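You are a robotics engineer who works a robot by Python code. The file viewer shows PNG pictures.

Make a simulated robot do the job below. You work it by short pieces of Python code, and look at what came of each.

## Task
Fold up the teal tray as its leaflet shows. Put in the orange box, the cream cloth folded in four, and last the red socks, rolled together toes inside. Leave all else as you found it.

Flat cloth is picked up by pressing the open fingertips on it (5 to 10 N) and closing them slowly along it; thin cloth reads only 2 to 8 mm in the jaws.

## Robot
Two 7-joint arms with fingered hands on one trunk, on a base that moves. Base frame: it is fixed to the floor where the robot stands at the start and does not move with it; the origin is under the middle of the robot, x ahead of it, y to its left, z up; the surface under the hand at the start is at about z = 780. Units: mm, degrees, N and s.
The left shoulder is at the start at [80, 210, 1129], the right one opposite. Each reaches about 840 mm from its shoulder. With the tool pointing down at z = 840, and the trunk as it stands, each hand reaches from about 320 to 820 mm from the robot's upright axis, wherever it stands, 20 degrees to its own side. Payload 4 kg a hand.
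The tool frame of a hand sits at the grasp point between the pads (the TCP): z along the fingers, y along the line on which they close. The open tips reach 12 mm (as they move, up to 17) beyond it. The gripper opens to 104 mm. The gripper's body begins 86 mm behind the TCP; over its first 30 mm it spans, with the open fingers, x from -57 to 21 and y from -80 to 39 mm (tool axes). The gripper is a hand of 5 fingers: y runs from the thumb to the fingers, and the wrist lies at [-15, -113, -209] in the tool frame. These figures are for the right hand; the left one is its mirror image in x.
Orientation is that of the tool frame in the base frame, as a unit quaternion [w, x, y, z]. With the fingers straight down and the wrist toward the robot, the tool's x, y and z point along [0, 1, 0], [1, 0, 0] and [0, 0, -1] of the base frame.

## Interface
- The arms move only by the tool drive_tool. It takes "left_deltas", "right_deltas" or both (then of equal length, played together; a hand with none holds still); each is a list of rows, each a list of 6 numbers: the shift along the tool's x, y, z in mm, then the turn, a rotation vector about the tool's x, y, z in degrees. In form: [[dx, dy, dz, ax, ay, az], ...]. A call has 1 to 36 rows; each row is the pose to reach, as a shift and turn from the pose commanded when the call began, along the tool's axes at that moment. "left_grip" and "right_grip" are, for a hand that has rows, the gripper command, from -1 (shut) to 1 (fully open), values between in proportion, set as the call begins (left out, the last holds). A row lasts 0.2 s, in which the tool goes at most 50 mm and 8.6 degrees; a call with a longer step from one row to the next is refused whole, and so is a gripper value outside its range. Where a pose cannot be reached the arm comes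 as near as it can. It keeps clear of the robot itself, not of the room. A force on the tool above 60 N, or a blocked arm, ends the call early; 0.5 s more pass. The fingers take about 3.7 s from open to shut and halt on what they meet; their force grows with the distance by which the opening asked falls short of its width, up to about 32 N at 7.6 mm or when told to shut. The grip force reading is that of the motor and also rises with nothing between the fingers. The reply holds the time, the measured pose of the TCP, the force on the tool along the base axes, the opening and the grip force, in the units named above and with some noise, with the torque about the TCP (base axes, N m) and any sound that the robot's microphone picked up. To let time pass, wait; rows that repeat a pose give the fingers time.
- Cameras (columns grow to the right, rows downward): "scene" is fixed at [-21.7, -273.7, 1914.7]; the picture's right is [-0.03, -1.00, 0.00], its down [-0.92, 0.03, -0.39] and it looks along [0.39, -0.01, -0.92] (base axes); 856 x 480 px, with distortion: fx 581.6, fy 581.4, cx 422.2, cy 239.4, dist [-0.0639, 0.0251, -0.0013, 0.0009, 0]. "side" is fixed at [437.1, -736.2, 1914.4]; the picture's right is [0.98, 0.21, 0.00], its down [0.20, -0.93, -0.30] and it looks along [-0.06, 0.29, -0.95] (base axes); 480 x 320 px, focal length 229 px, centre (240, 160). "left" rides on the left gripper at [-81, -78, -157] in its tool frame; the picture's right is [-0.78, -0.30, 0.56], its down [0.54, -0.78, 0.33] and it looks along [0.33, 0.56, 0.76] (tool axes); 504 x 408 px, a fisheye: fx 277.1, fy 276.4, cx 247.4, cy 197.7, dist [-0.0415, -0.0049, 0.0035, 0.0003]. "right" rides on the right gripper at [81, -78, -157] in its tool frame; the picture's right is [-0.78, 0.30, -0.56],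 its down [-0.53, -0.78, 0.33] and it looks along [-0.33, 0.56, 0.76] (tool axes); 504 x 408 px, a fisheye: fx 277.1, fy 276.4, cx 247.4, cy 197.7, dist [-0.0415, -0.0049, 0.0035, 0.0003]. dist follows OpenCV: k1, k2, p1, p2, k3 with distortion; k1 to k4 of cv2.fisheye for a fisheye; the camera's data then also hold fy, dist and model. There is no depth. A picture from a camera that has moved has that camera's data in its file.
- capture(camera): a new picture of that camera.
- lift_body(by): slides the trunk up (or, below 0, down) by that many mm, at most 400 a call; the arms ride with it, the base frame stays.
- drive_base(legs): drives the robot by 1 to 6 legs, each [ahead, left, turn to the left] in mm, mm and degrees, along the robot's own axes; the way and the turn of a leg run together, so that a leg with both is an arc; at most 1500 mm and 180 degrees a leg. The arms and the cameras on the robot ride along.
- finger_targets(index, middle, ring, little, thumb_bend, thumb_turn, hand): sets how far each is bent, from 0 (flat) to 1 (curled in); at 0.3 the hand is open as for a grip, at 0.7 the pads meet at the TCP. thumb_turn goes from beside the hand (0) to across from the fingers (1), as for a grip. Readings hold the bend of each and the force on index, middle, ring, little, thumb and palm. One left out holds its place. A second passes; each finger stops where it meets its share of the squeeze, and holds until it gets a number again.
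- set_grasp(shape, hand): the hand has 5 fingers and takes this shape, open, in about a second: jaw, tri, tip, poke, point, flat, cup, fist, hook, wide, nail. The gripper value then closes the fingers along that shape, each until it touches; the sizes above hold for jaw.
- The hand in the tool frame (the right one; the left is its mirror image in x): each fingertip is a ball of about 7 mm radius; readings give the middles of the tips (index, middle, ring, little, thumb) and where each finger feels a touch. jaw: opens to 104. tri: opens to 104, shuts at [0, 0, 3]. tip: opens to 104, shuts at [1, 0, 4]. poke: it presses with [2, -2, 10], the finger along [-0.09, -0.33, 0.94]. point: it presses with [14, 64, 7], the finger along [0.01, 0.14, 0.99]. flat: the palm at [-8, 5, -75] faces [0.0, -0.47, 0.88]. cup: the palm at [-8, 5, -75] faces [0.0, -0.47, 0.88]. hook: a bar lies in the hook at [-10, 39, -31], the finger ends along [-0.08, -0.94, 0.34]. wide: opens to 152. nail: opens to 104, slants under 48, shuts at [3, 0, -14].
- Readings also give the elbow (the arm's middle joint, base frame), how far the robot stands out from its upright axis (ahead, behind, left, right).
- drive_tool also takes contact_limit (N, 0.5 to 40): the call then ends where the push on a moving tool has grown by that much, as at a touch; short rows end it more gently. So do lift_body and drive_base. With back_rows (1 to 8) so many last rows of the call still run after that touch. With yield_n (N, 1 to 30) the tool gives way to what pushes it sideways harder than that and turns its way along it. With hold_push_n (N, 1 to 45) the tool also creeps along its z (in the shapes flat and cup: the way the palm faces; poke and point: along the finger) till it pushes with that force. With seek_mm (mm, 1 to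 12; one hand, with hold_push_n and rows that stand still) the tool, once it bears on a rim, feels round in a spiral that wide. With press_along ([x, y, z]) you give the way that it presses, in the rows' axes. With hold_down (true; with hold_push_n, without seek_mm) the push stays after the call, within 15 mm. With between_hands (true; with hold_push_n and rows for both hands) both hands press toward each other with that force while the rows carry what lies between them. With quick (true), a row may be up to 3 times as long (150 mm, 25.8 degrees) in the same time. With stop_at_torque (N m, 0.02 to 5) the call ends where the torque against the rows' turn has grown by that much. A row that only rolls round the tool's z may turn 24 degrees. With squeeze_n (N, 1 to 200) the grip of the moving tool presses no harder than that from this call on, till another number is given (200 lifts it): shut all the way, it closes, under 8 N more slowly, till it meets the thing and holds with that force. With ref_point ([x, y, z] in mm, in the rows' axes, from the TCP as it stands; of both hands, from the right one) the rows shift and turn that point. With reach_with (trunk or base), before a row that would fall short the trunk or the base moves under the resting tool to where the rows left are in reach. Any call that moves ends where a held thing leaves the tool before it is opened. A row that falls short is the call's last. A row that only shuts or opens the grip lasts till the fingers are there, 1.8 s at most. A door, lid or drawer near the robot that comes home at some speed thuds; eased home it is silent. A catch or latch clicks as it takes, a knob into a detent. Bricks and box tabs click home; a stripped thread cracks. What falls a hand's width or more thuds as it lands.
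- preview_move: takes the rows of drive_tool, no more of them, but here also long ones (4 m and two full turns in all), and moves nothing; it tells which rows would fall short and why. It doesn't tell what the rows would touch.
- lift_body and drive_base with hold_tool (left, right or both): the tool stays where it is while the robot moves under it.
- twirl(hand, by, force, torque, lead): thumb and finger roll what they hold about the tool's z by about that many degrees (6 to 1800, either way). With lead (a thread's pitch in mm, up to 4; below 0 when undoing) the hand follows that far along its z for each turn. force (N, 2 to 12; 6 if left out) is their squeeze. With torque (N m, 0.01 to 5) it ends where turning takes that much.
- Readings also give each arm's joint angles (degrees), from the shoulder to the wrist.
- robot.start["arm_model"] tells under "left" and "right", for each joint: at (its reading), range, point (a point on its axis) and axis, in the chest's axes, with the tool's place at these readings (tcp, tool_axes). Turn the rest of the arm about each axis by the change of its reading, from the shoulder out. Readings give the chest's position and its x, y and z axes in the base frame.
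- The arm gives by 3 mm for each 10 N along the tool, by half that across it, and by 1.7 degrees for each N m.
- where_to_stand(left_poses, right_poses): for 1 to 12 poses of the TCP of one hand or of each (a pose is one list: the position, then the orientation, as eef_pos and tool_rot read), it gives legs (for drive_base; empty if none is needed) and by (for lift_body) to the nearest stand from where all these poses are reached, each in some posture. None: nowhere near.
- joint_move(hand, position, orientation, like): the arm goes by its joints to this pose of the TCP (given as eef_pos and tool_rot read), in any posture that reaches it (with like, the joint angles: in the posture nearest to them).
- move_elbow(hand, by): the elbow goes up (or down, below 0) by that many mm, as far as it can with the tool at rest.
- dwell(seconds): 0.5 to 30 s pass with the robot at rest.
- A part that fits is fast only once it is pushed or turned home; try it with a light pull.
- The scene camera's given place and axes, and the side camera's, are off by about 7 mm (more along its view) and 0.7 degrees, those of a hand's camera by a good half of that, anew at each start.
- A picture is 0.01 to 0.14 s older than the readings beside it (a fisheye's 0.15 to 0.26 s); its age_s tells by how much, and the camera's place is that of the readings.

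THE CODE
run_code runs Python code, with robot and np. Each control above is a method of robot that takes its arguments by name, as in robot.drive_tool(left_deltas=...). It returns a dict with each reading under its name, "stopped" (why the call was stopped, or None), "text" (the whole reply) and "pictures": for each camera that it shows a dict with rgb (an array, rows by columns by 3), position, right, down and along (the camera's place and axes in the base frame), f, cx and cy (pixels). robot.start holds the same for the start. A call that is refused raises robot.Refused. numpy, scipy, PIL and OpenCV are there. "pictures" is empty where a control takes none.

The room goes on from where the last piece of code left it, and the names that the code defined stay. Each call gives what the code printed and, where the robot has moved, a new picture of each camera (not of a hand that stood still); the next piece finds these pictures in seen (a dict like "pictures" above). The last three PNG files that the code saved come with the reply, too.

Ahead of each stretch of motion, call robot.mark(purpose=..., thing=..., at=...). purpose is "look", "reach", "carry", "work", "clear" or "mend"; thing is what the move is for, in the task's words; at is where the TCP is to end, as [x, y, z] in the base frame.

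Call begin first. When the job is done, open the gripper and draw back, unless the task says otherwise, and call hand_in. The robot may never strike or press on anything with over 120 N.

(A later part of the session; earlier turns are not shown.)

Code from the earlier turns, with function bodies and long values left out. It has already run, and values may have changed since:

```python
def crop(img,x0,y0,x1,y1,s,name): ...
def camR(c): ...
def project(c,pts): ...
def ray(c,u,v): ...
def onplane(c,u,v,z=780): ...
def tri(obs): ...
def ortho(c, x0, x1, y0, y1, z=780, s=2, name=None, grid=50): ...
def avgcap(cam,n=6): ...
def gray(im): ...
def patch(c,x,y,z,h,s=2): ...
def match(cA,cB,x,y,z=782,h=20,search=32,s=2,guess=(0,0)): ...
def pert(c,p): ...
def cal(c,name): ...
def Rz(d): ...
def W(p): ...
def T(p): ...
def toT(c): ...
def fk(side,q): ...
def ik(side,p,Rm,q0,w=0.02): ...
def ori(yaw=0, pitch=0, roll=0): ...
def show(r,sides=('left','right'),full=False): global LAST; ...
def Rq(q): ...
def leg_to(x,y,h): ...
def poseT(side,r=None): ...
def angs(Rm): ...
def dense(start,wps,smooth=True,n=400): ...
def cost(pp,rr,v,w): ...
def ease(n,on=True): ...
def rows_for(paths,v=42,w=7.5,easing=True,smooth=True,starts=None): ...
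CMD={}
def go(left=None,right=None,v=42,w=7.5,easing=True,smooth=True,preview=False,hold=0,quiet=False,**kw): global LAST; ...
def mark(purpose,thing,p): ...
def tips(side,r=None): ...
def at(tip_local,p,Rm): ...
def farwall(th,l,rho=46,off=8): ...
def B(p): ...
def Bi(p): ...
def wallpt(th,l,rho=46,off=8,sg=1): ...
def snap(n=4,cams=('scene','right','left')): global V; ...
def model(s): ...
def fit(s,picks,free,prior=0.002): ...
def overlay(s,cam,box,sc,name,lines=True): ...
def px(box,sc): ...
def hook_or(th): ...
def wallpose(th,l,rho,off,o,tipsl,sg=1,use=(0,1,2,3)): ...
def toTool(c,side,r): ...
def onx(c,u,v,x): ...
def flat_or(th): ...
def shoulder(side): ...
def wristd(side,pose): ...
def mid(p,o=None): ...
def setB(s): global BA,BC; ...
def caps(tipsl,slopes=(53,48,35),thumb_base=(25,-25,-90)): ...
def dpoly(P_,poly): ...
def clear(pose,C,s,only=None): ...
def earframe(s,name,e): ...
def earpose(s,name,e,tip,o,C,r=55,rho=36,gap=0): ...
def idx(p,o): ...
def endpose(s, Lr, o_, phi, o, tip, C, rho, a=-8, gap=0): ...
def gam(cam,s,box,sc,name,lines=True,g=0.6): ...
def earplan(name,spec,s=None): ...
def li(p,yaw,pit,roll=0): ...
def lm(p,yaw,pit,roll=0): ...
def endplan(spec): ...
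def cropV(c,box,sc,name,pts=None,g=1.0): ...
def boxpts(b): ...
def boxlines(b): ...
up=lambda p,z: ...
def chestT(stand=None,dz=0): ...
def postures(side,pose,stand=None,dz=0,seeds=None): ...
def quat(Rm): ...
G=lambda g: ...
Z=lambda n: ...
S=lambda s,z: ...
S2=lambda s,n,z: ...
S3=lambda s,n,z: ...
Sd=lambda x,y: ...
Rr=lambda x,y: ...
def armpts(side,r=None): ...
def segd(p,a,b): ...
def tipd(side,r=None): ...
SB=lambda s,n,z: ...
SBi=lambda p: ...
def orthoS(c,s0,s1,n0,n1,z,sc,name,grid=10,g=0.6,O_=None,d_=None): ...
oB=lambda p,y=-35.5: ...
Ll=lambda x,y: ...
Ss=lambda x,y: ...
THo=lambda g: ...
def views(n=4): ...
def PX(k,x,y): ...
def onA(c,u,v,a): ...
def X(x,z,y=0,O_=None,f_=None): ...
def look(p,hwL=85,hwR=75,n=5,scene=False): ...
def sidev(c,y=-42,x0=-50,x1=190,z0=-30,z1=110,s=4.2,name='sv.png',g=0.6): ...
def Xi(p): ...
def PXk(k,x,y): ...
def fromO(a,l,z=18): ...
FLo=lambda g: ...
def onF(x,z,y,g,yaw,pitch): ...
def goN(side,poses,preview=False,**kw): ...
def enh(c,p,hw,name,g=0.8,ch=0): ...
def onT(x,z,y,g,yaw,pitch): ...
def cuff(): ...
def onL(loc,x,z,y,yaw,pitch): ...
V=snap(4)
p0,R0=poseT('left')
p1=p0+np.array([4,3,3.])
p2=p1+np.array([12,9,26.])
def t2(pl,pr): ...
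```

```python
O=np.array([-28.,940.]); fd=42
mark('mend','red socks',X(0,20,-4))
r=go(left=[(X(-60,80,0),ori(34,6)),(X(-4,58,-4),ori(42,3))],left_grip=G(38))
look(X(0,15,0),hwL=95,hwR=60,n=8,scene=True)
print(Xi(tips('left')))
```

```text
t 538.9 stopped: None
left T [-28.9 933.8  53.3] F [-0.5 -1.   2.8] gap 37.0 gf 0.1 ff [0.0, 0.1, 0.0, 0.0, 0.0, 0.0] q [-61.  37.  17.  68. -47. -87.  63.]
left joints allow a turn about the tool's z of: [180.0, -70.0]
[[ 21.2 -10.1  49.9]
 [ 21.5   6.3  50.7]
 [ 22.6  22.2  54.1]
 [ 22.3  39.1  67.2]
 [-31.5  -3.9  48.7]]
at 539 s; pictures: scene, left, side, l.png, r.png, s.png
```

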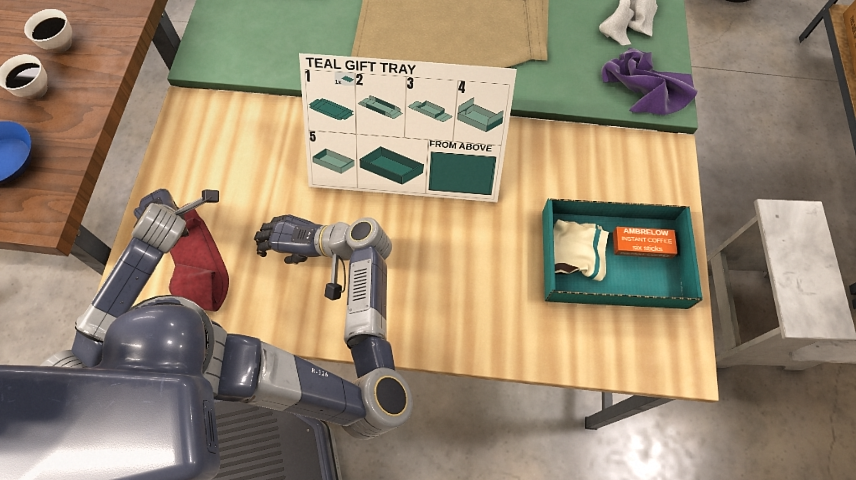

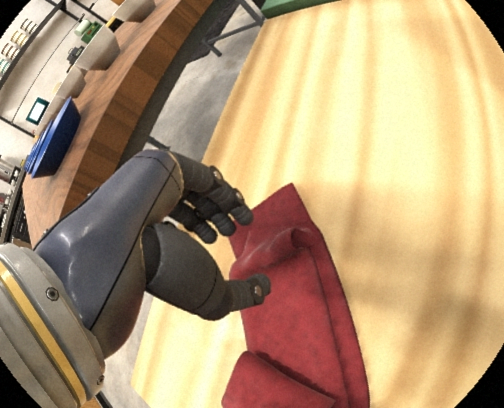

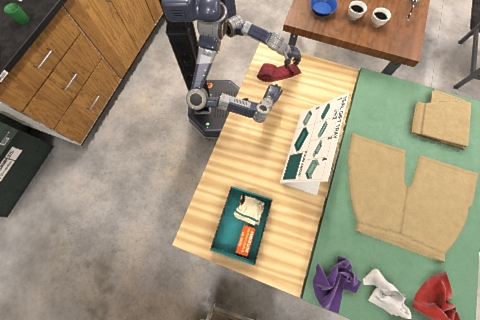

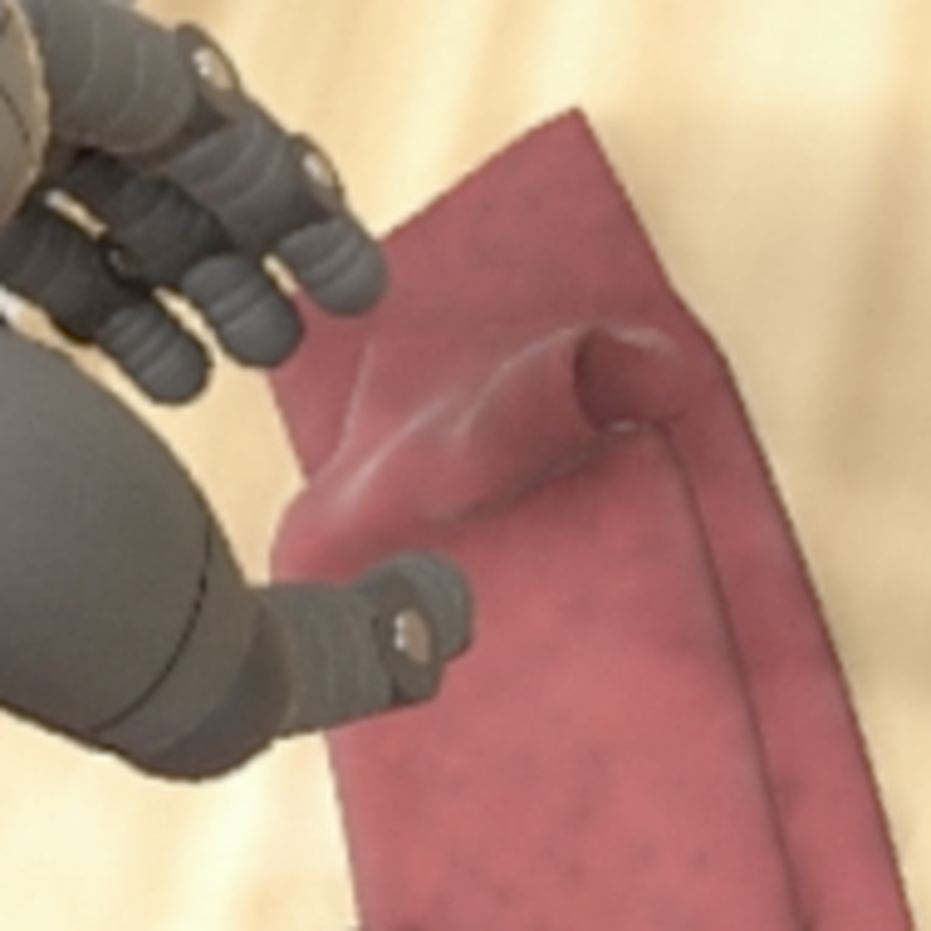

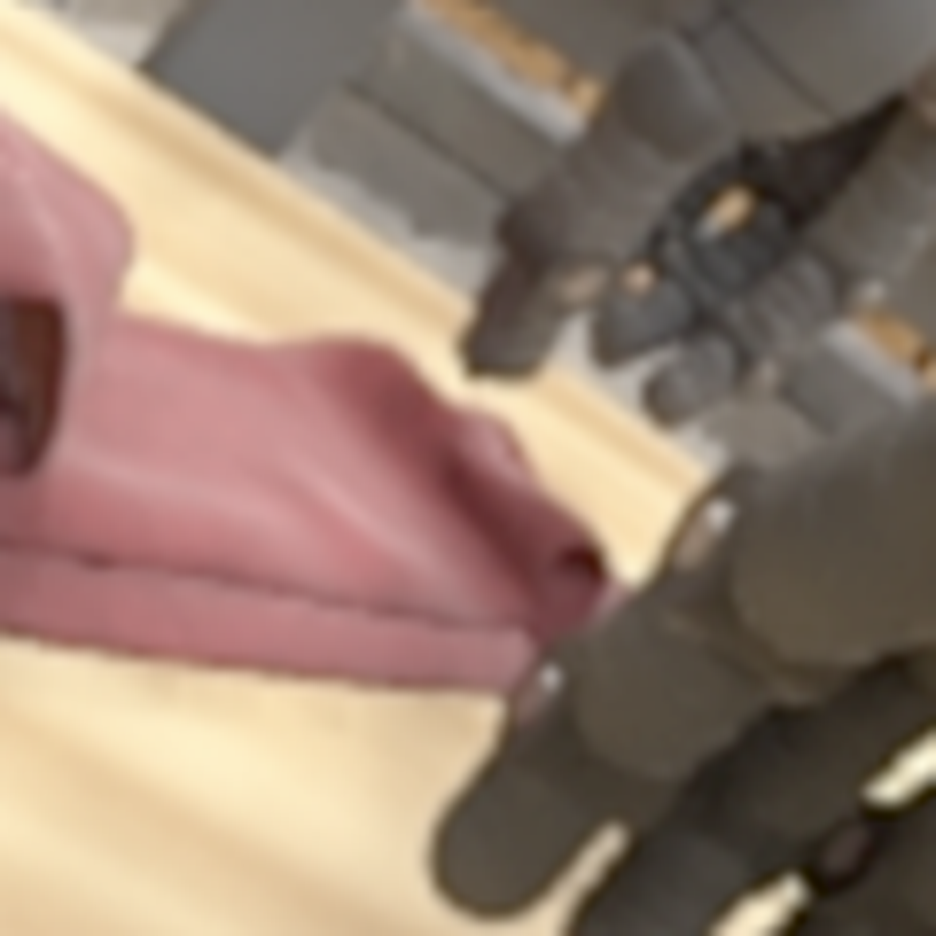

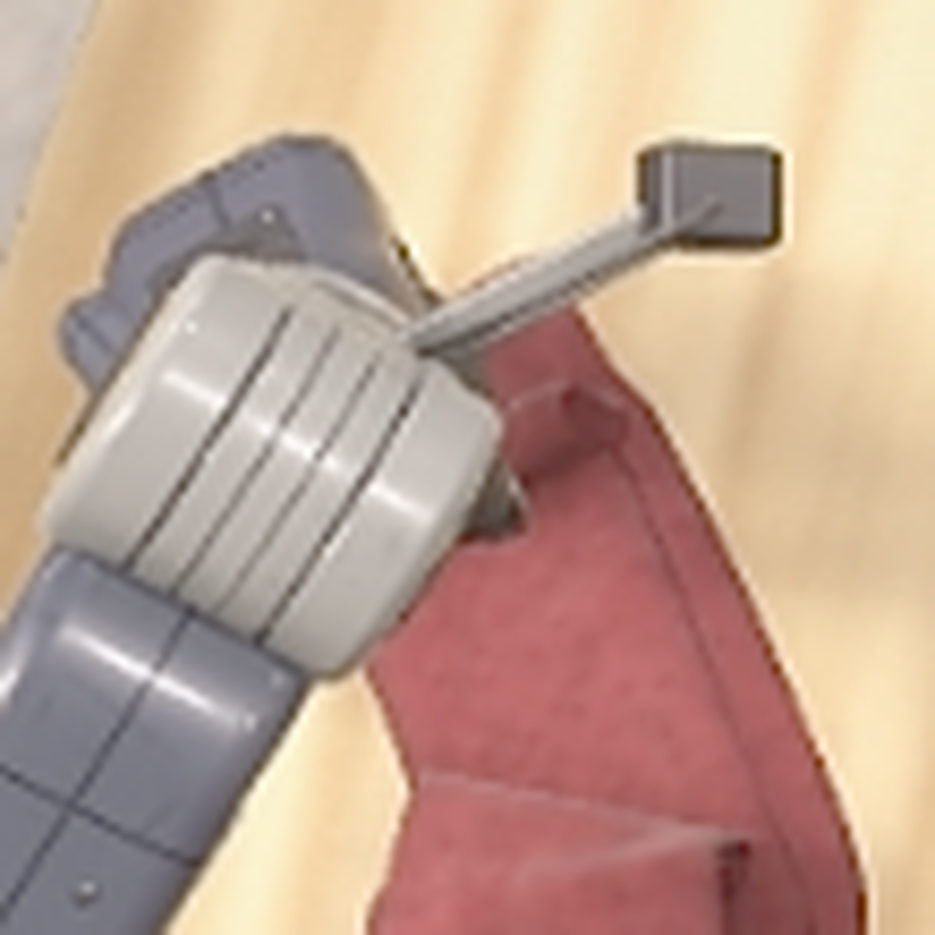

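```python
for nm,px,z in (('top R',(595,330),28),('mid',(460,410),25),('left',(345,500),20),('rear foot R',(650,425),7),('rear foot mid',(470,520),7),('end L corner',(372,340),7),('B corner',(577,107),3),('front foot R',(690,360),7)):
    print(nm,Xi(onplane(*PXk('left',*px),z)))
print(Xi(tri([PXk('left',585,345),PXk('right',580,550)])[0]),Xi(tri([PXk('left',585,345),PXk('scene',572,395)])[0]))
```

```text
top R [[  3.3 -33.5  28. ]]
mid [[ 5.2 -6.6 25. ]]
left [[ 4.  21.8 20. ]]
rear foot R [[ -6.  -29.2   7. ]]
rear foot mid [[-4.8  6.9  7. ]]
end L corner [[37.2 14.   7. ]]
B corner [[ 58.4 -39.9   3. ]]
front foot R [[  0.4 -39.8   7. ]]
[[  5.9 -26.2  19.4]] [[  1.4 -31.3  26.1]]
at 539 s; pictures: none, as the robot has not moved
```

```python
mark('mend','red socks',X(4,20,-8))
r=go(left=[(X(4,24.5,-8),ori(42,0))],v=25,quiet=True)
P=CMD['left']
r=goN('left',[P]*4,left_grip=-1,squeeze_n=10)
print(tipd('left'))
r=go(left=[(X(8,42,-8),ori(42,5)),(X(16,56,-8),ori(42,12))],v=20)
print(tipd('left'))
look(X(10,20,0),hwL=95,hwR=60,n=8)
```

```text
t 542.5 stopped: None
left T [-20.1 936.3  20. ] F [-0.4  0.   2.7] gap 0.0 gf 9.9 ff [0.0, 0.1, 0.0, 0.1, 0.1, 0.1] q [-60.  37.  20.  63. -46. -81.  64.]
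left joints allow a turn about the tool's z of: [160.0, -60.0]
[15.2 17.2 27.8]
t 543.4 stopped: None
left T [-11.5 944.1  51.7] F [-0.  -0.4  0.4] gap 0.0 gf 9.8 ff [0.0, 0.1, 0.0, 0.0, 0.0, 0.0] q [-61.  35.  16.  66. -54. -81.  68.]
left joints allow a turn about the tool's z of: [180.0, -70.0]
[15.2 17.2 27.8]
at 544 s; pictures: scene, left, side, l.png, r.png
```

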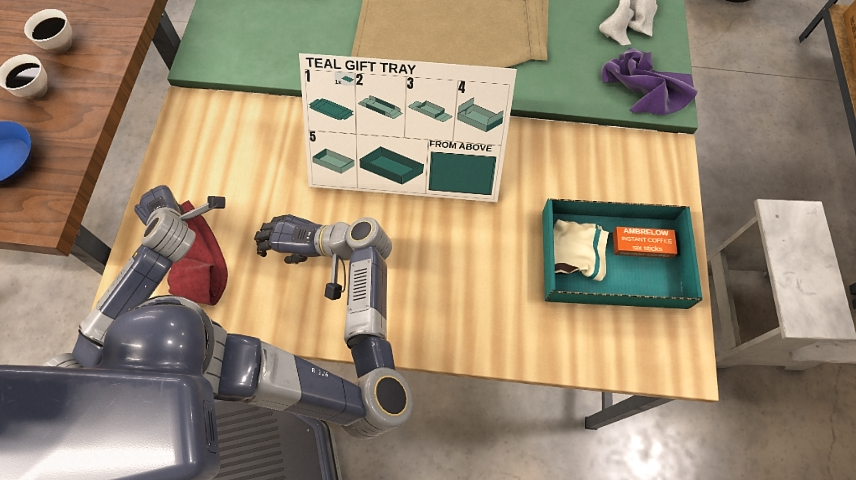

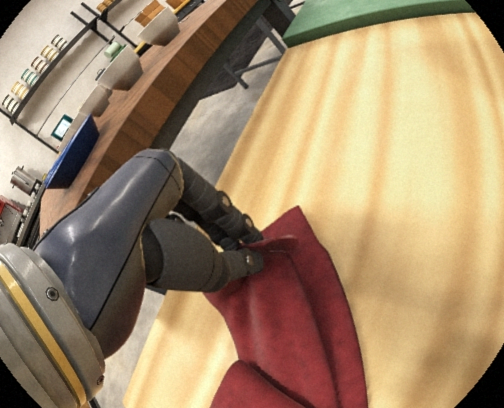

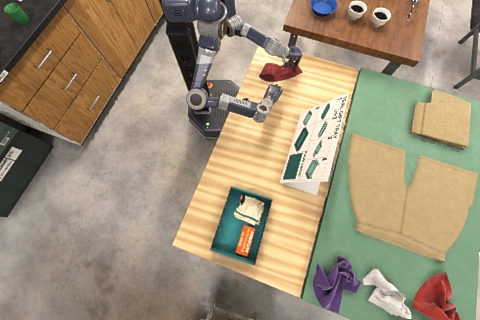

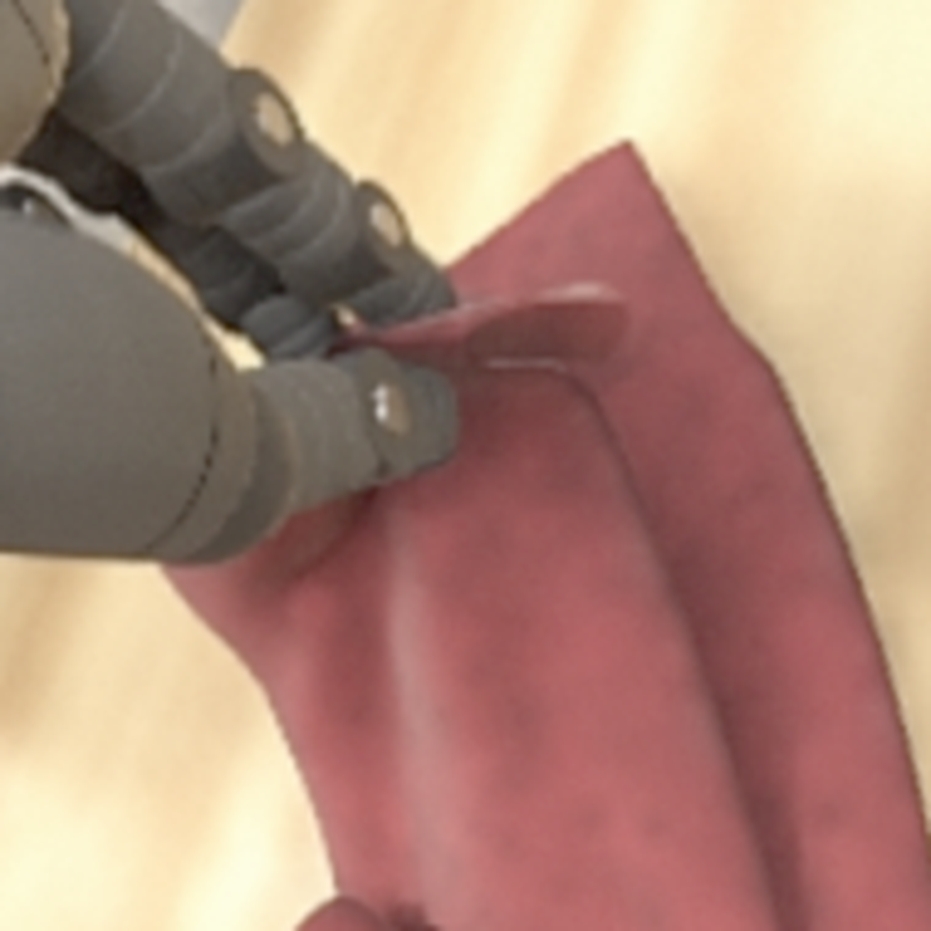

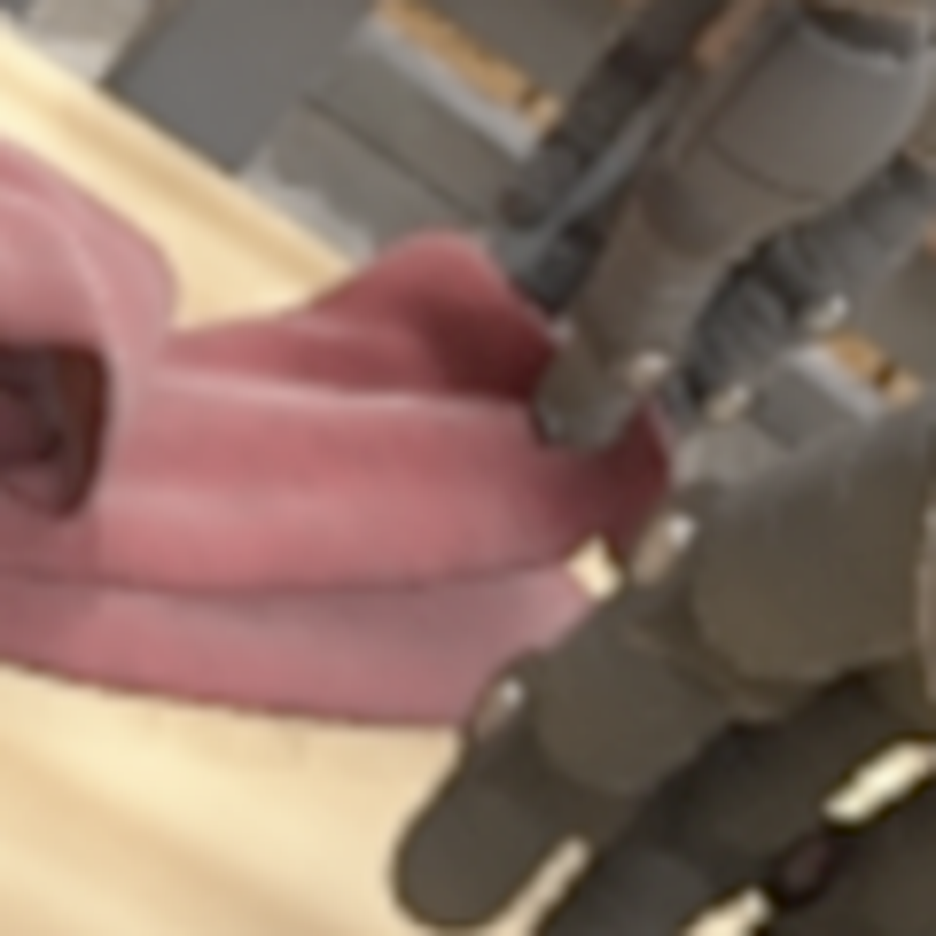

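```python
mark('mend','red socks',X(22,70,-8))
r=goN('left',[(X(19,57,-8),ori(42,14)),(X(22,59,-8),ori(42,16)),(X(24,62,-8),ori(42,17)),(X(24,68,-8),ori(42,17))],left_grip=G(38))
mark('reach','red socks',(-170,886,75))
r=go(left=[(X(0,92,-6),ori(38,15)),(np.array([-165,886,80.]),ori(6,14))],left_grip=G(38))
look((-110,890,15),hwL=130,hwR=75,n=8)
ortho(V['left'],-230,90,770,1030,12,3.0,'o.png',20)
```

```text
t 544.7 stopped: None
left T [ -4.8 949.3  63.3] F [-1.2 -0.2  0.6] gap 36.8 gf 0.0 ff [0.0, 0.1, 0.0, 0.0, 0.0, 0.1] q [-61.  35.  14.  66. -58. -80.  70.]
left joints allow a turn about the tool's z of: [190.0, -70.0]
t 546.6 stopped: None
left T [-165.2  884.9   75.9] F [0.8 1.7 3.7] gap 36.8 gf 0.1 ff [0.0, 0.0, 0.1, 0.1, 0.1, 0.0] q [-73.   6.   6. 107. -40. -80.  48.]
left joints allow a turn about the tool's z of: [270.0, -160.0]
at 547 s; pictures: scene, left, side, l.png, r.png, o.png
```

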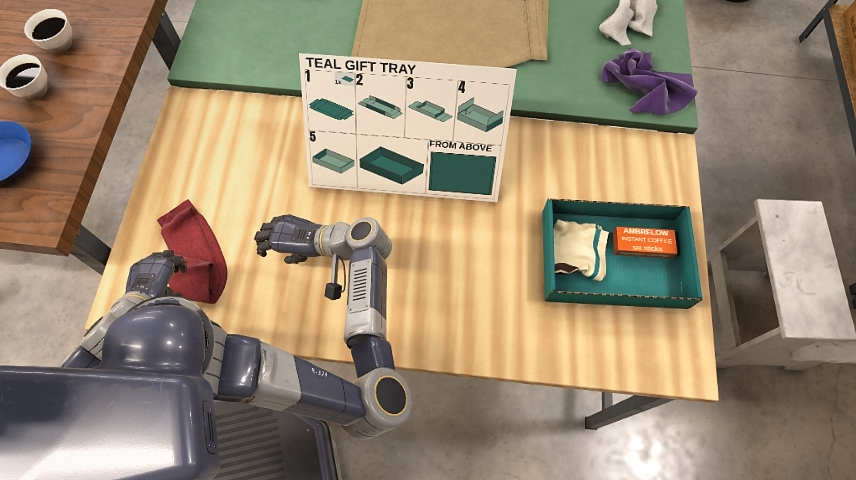

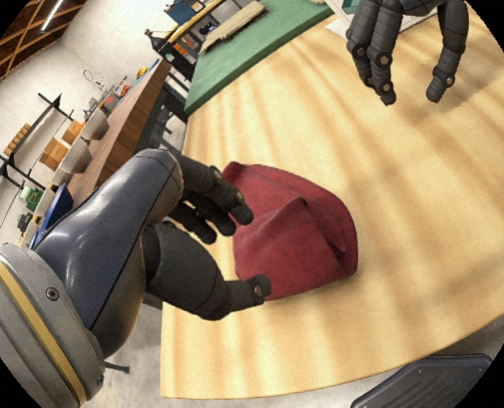

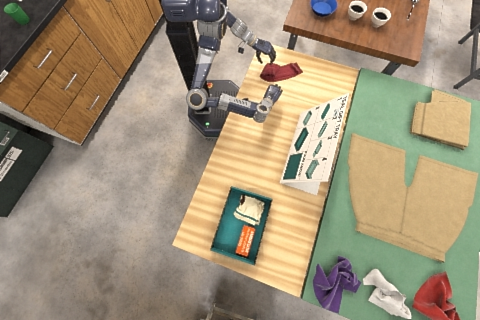

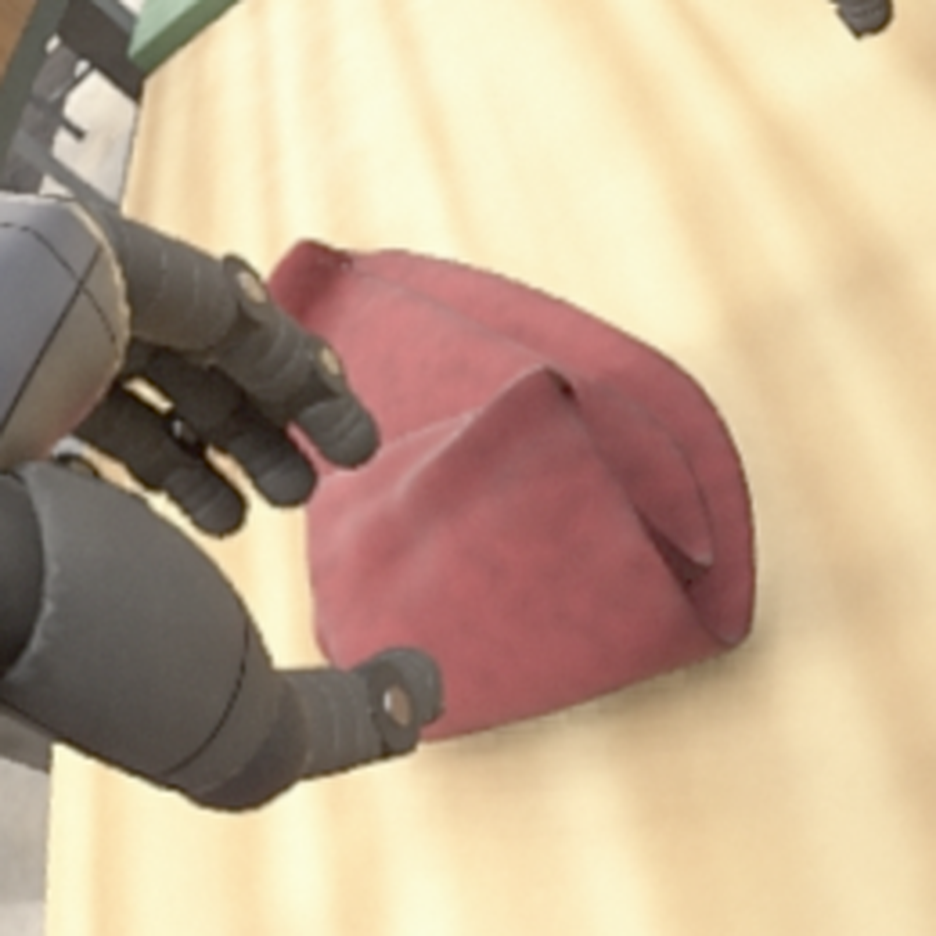

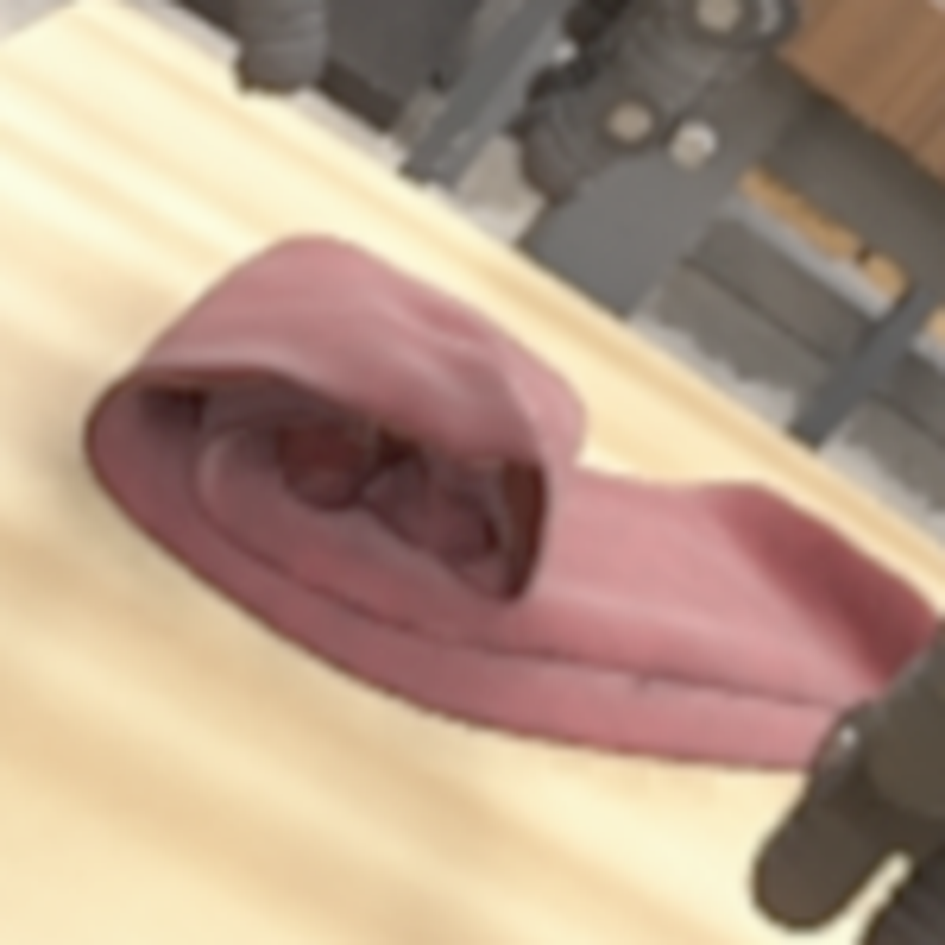

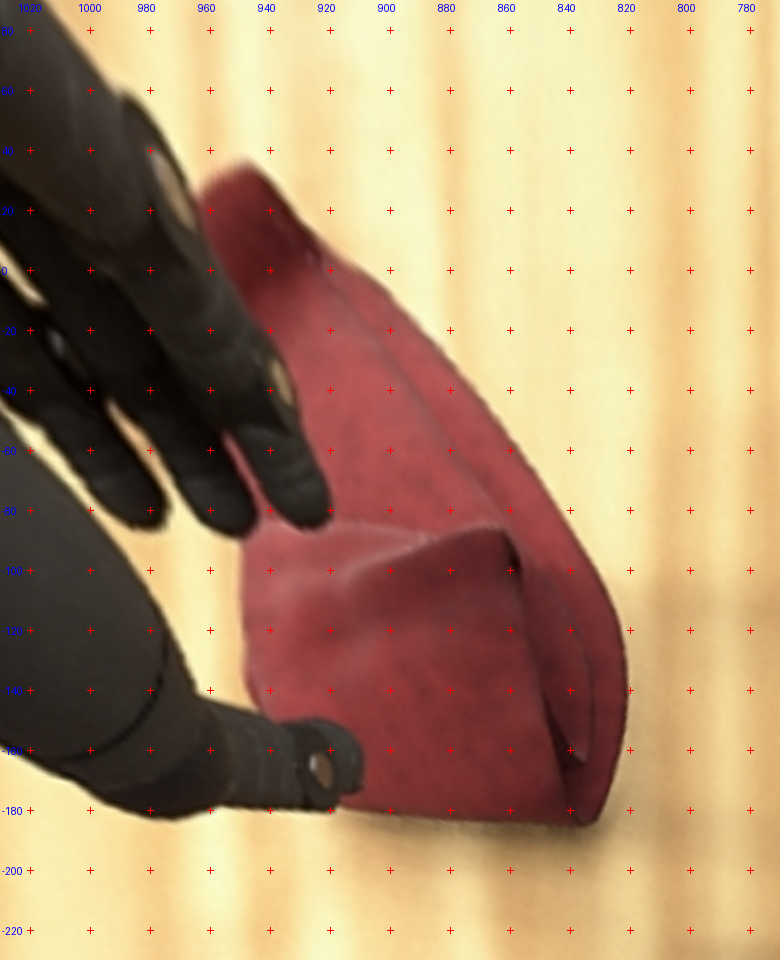

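```python
snap(12)
ortho(V['scene'],-220,80,780,1040,8,3.4,'o.png',20)
enh(V['scene'],(-10,950,10),30,'e.png')
O=np.array([-200.,880.]); fd=0
sidev(V['right'],y=-30,x0=-20,x1=140,z0=-25,z1=70,s=6.0,name='sv.png',g=0.5)
```

```text
at 547 s; pictures: o.png, e.png, sv.png
```

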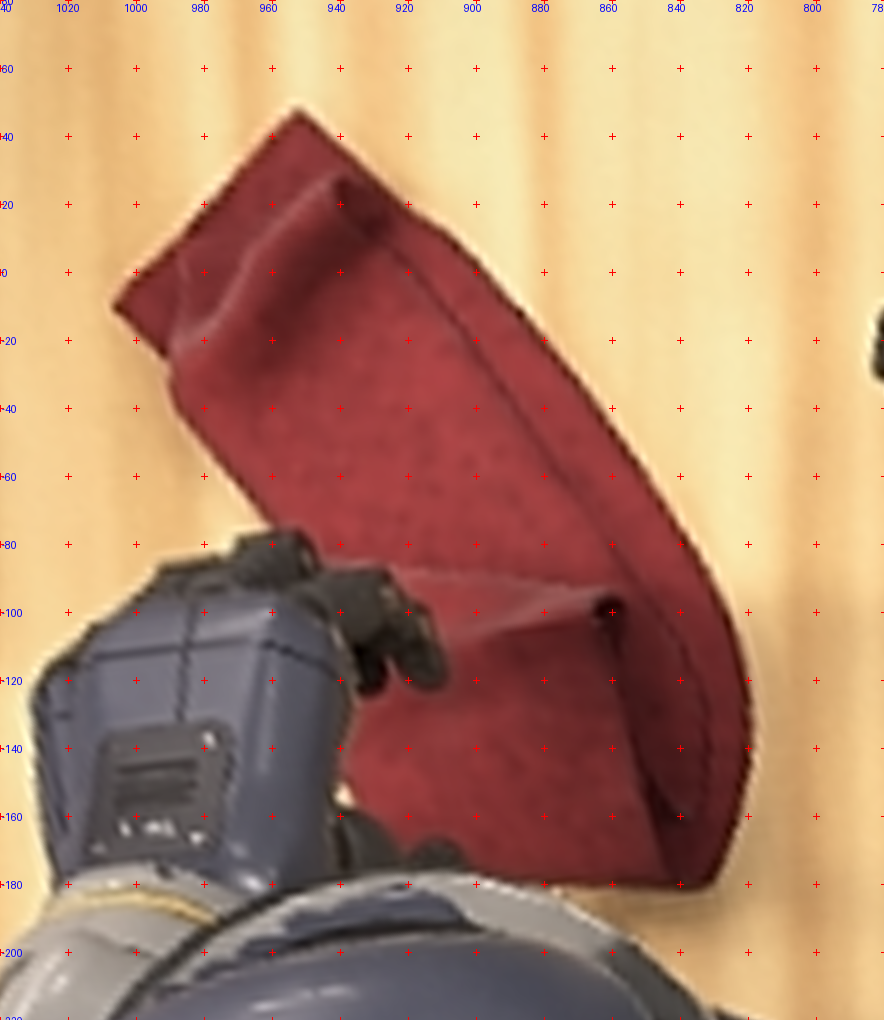

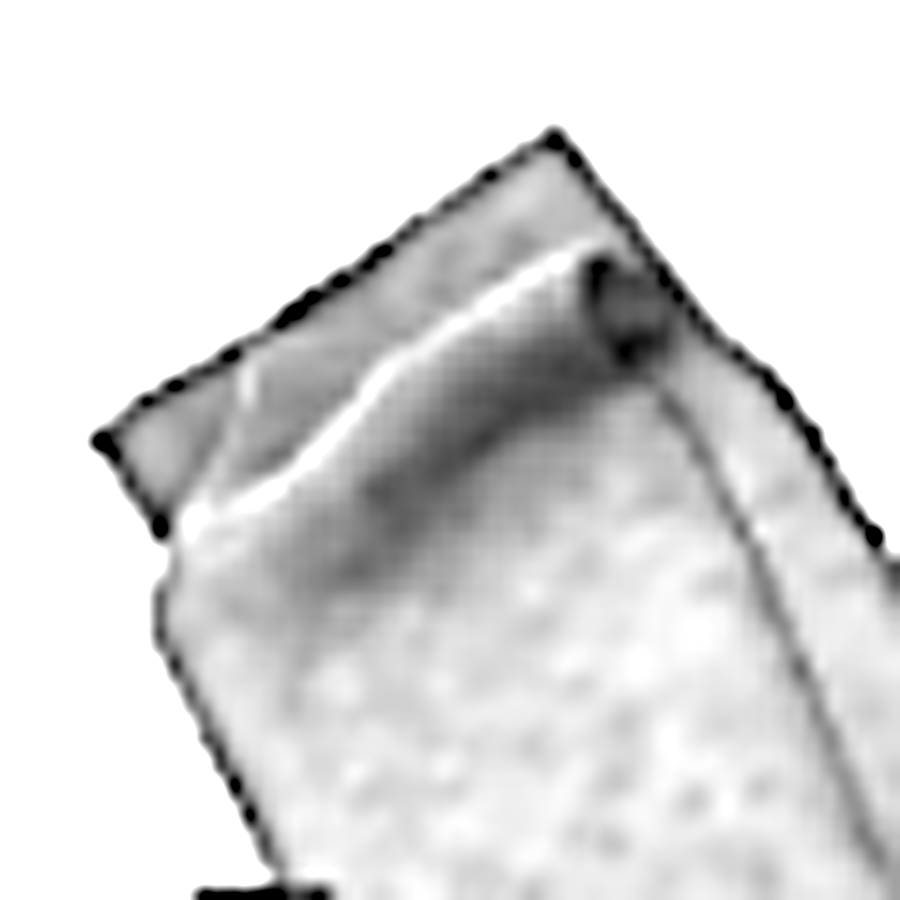

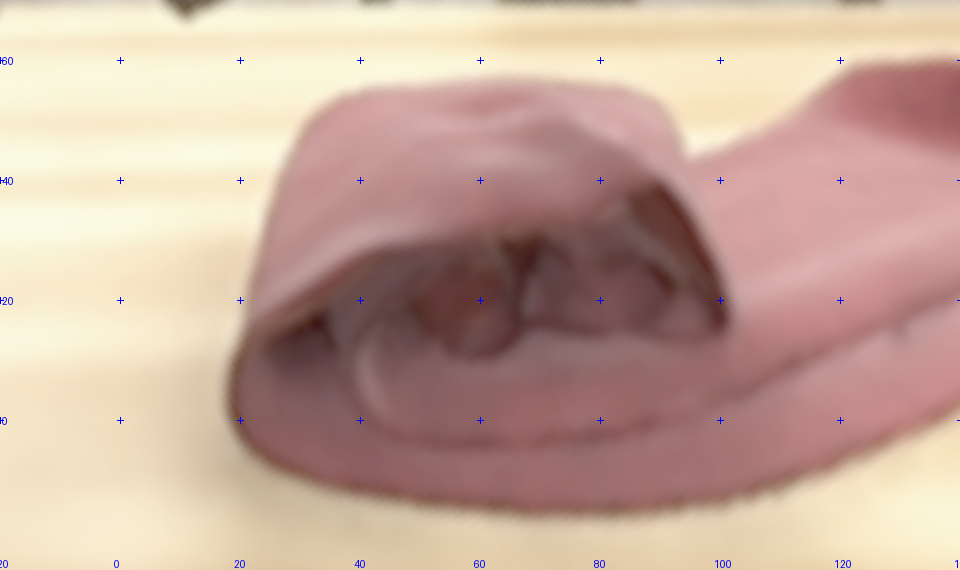

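```python
O=np.array([-183.,890.]); fd=0
mark('reach','red socks',X(16,20,-4))
a=onF(45,58,-2,45,2,14); b=onF(45,25,-2,45,2,14)
r=go(left=[a,b],v=18,left_grip=G(46),hold=2)
print(Xi(tips('left')))
look((-145,870,15),hwL=95,hwR=55,n=6)
```

```text
t 548.1 stopped: None
left T [-168.5  884.    20.9] F [-1.5 -0.   2.7] gap 44.5 gf 0.0 ff [0.1, 0.0, 0.0, 0.0, 0.1, 0.1] q [-72.  -0.   5. 102. -39. -68.  53.]
left joints allow a turn about the tool's z of: [150.0, -160.0]
[[ 45.1 -10.3  24.3]
 [ 43.5   5.6  23.8]
 [ 42.6  22.9  28.6]
 [ 41.3  38.2  40.7]
 [-14.9  -7.4  10.4]]
at 548 s; pictures: scene, left, side, l.png, r.png
```

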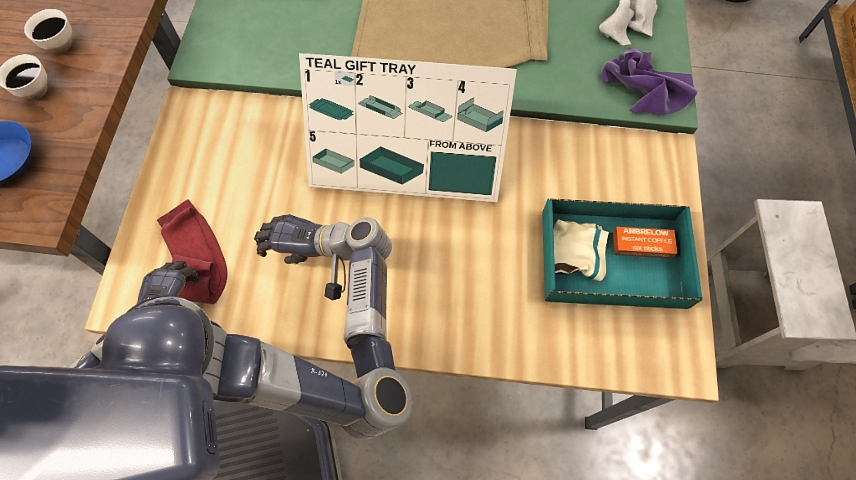

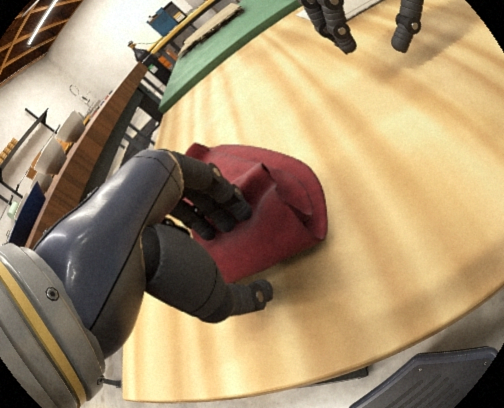

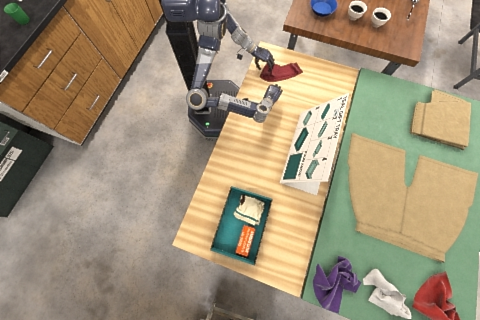

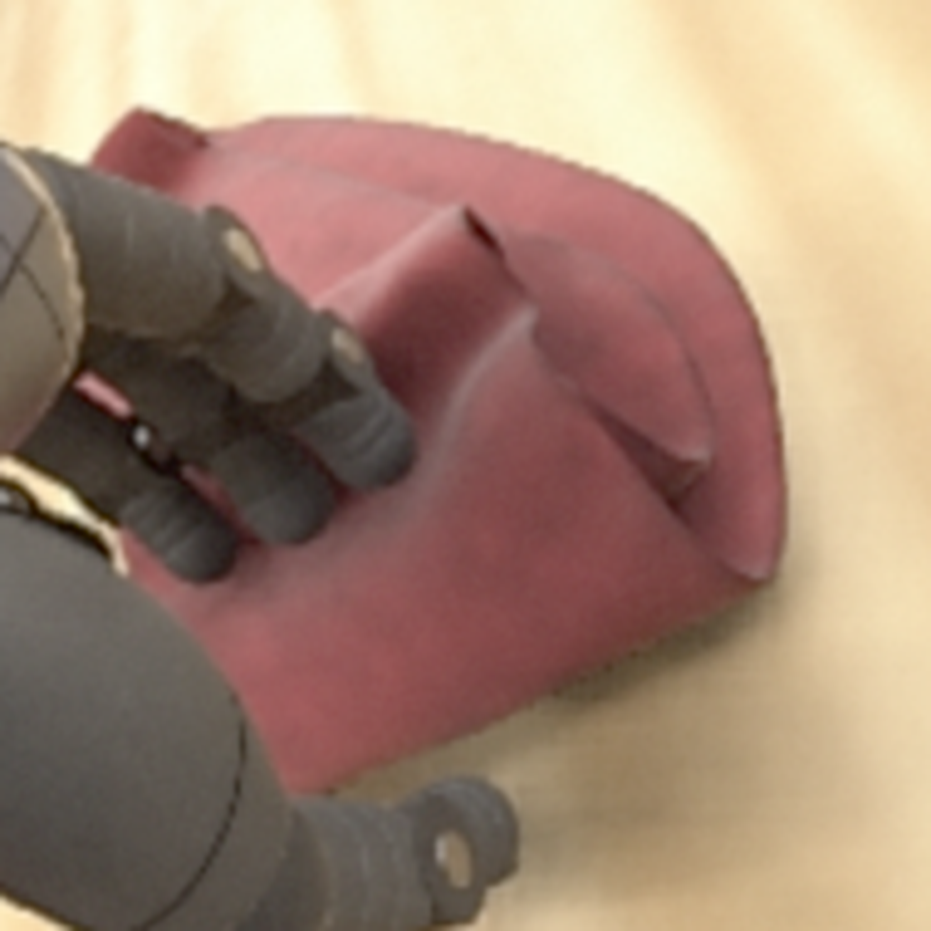

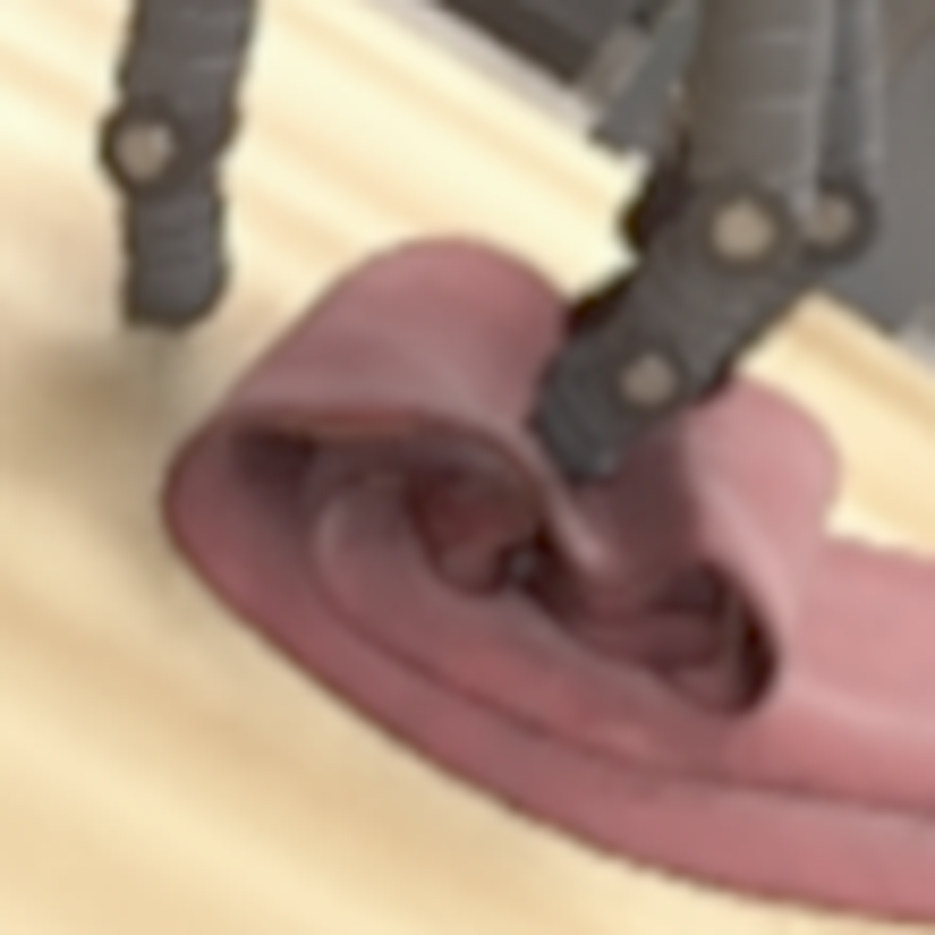

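```python
mark('work','red socks',X(38,22,-4))
seq=[(41,22,13),(35.5,21.5,13.5),(30,21,14),(24.5,21,14),(19,21,10),(13.5,21,5),(9,21,0),(6,21,-4),(6,21,-6),(6,21,-6)]
r=goN('left',[onF(46,z,-2,g,2,p) for g,z,p in seq],left_grip=-1,squeeze_n=12)
print(tipd('left')); print(Xi(tips('left')))
look((-135,870,15),hwL=95,hwR=55,n=6)
```

```text
t 550.6 stopped: None
left T [-147.   884.4   26.3] F [-1.4 -1.1  1.9] gap 0.0 gf 12.2 ff [0.0, 0.0, 0.1, 0.0, 0.0, 0.1] q [-67.  16.  15.  95. -20. -84.  31.]
left joints allow a turn about the tool's z of: [210.0, -150.0]
[21.4 21.8 31.4]
[[ 41.8 -11.3  22.4]
 [ 39.9   6.1  20.8]
 [ 35.8  22.7  26.1]
 [ 37.9  37.5  37.9]
 [ 21.4  -5.1  24. ]]
at 551 s; pictures: scene, left, side, l.png, r.png
```

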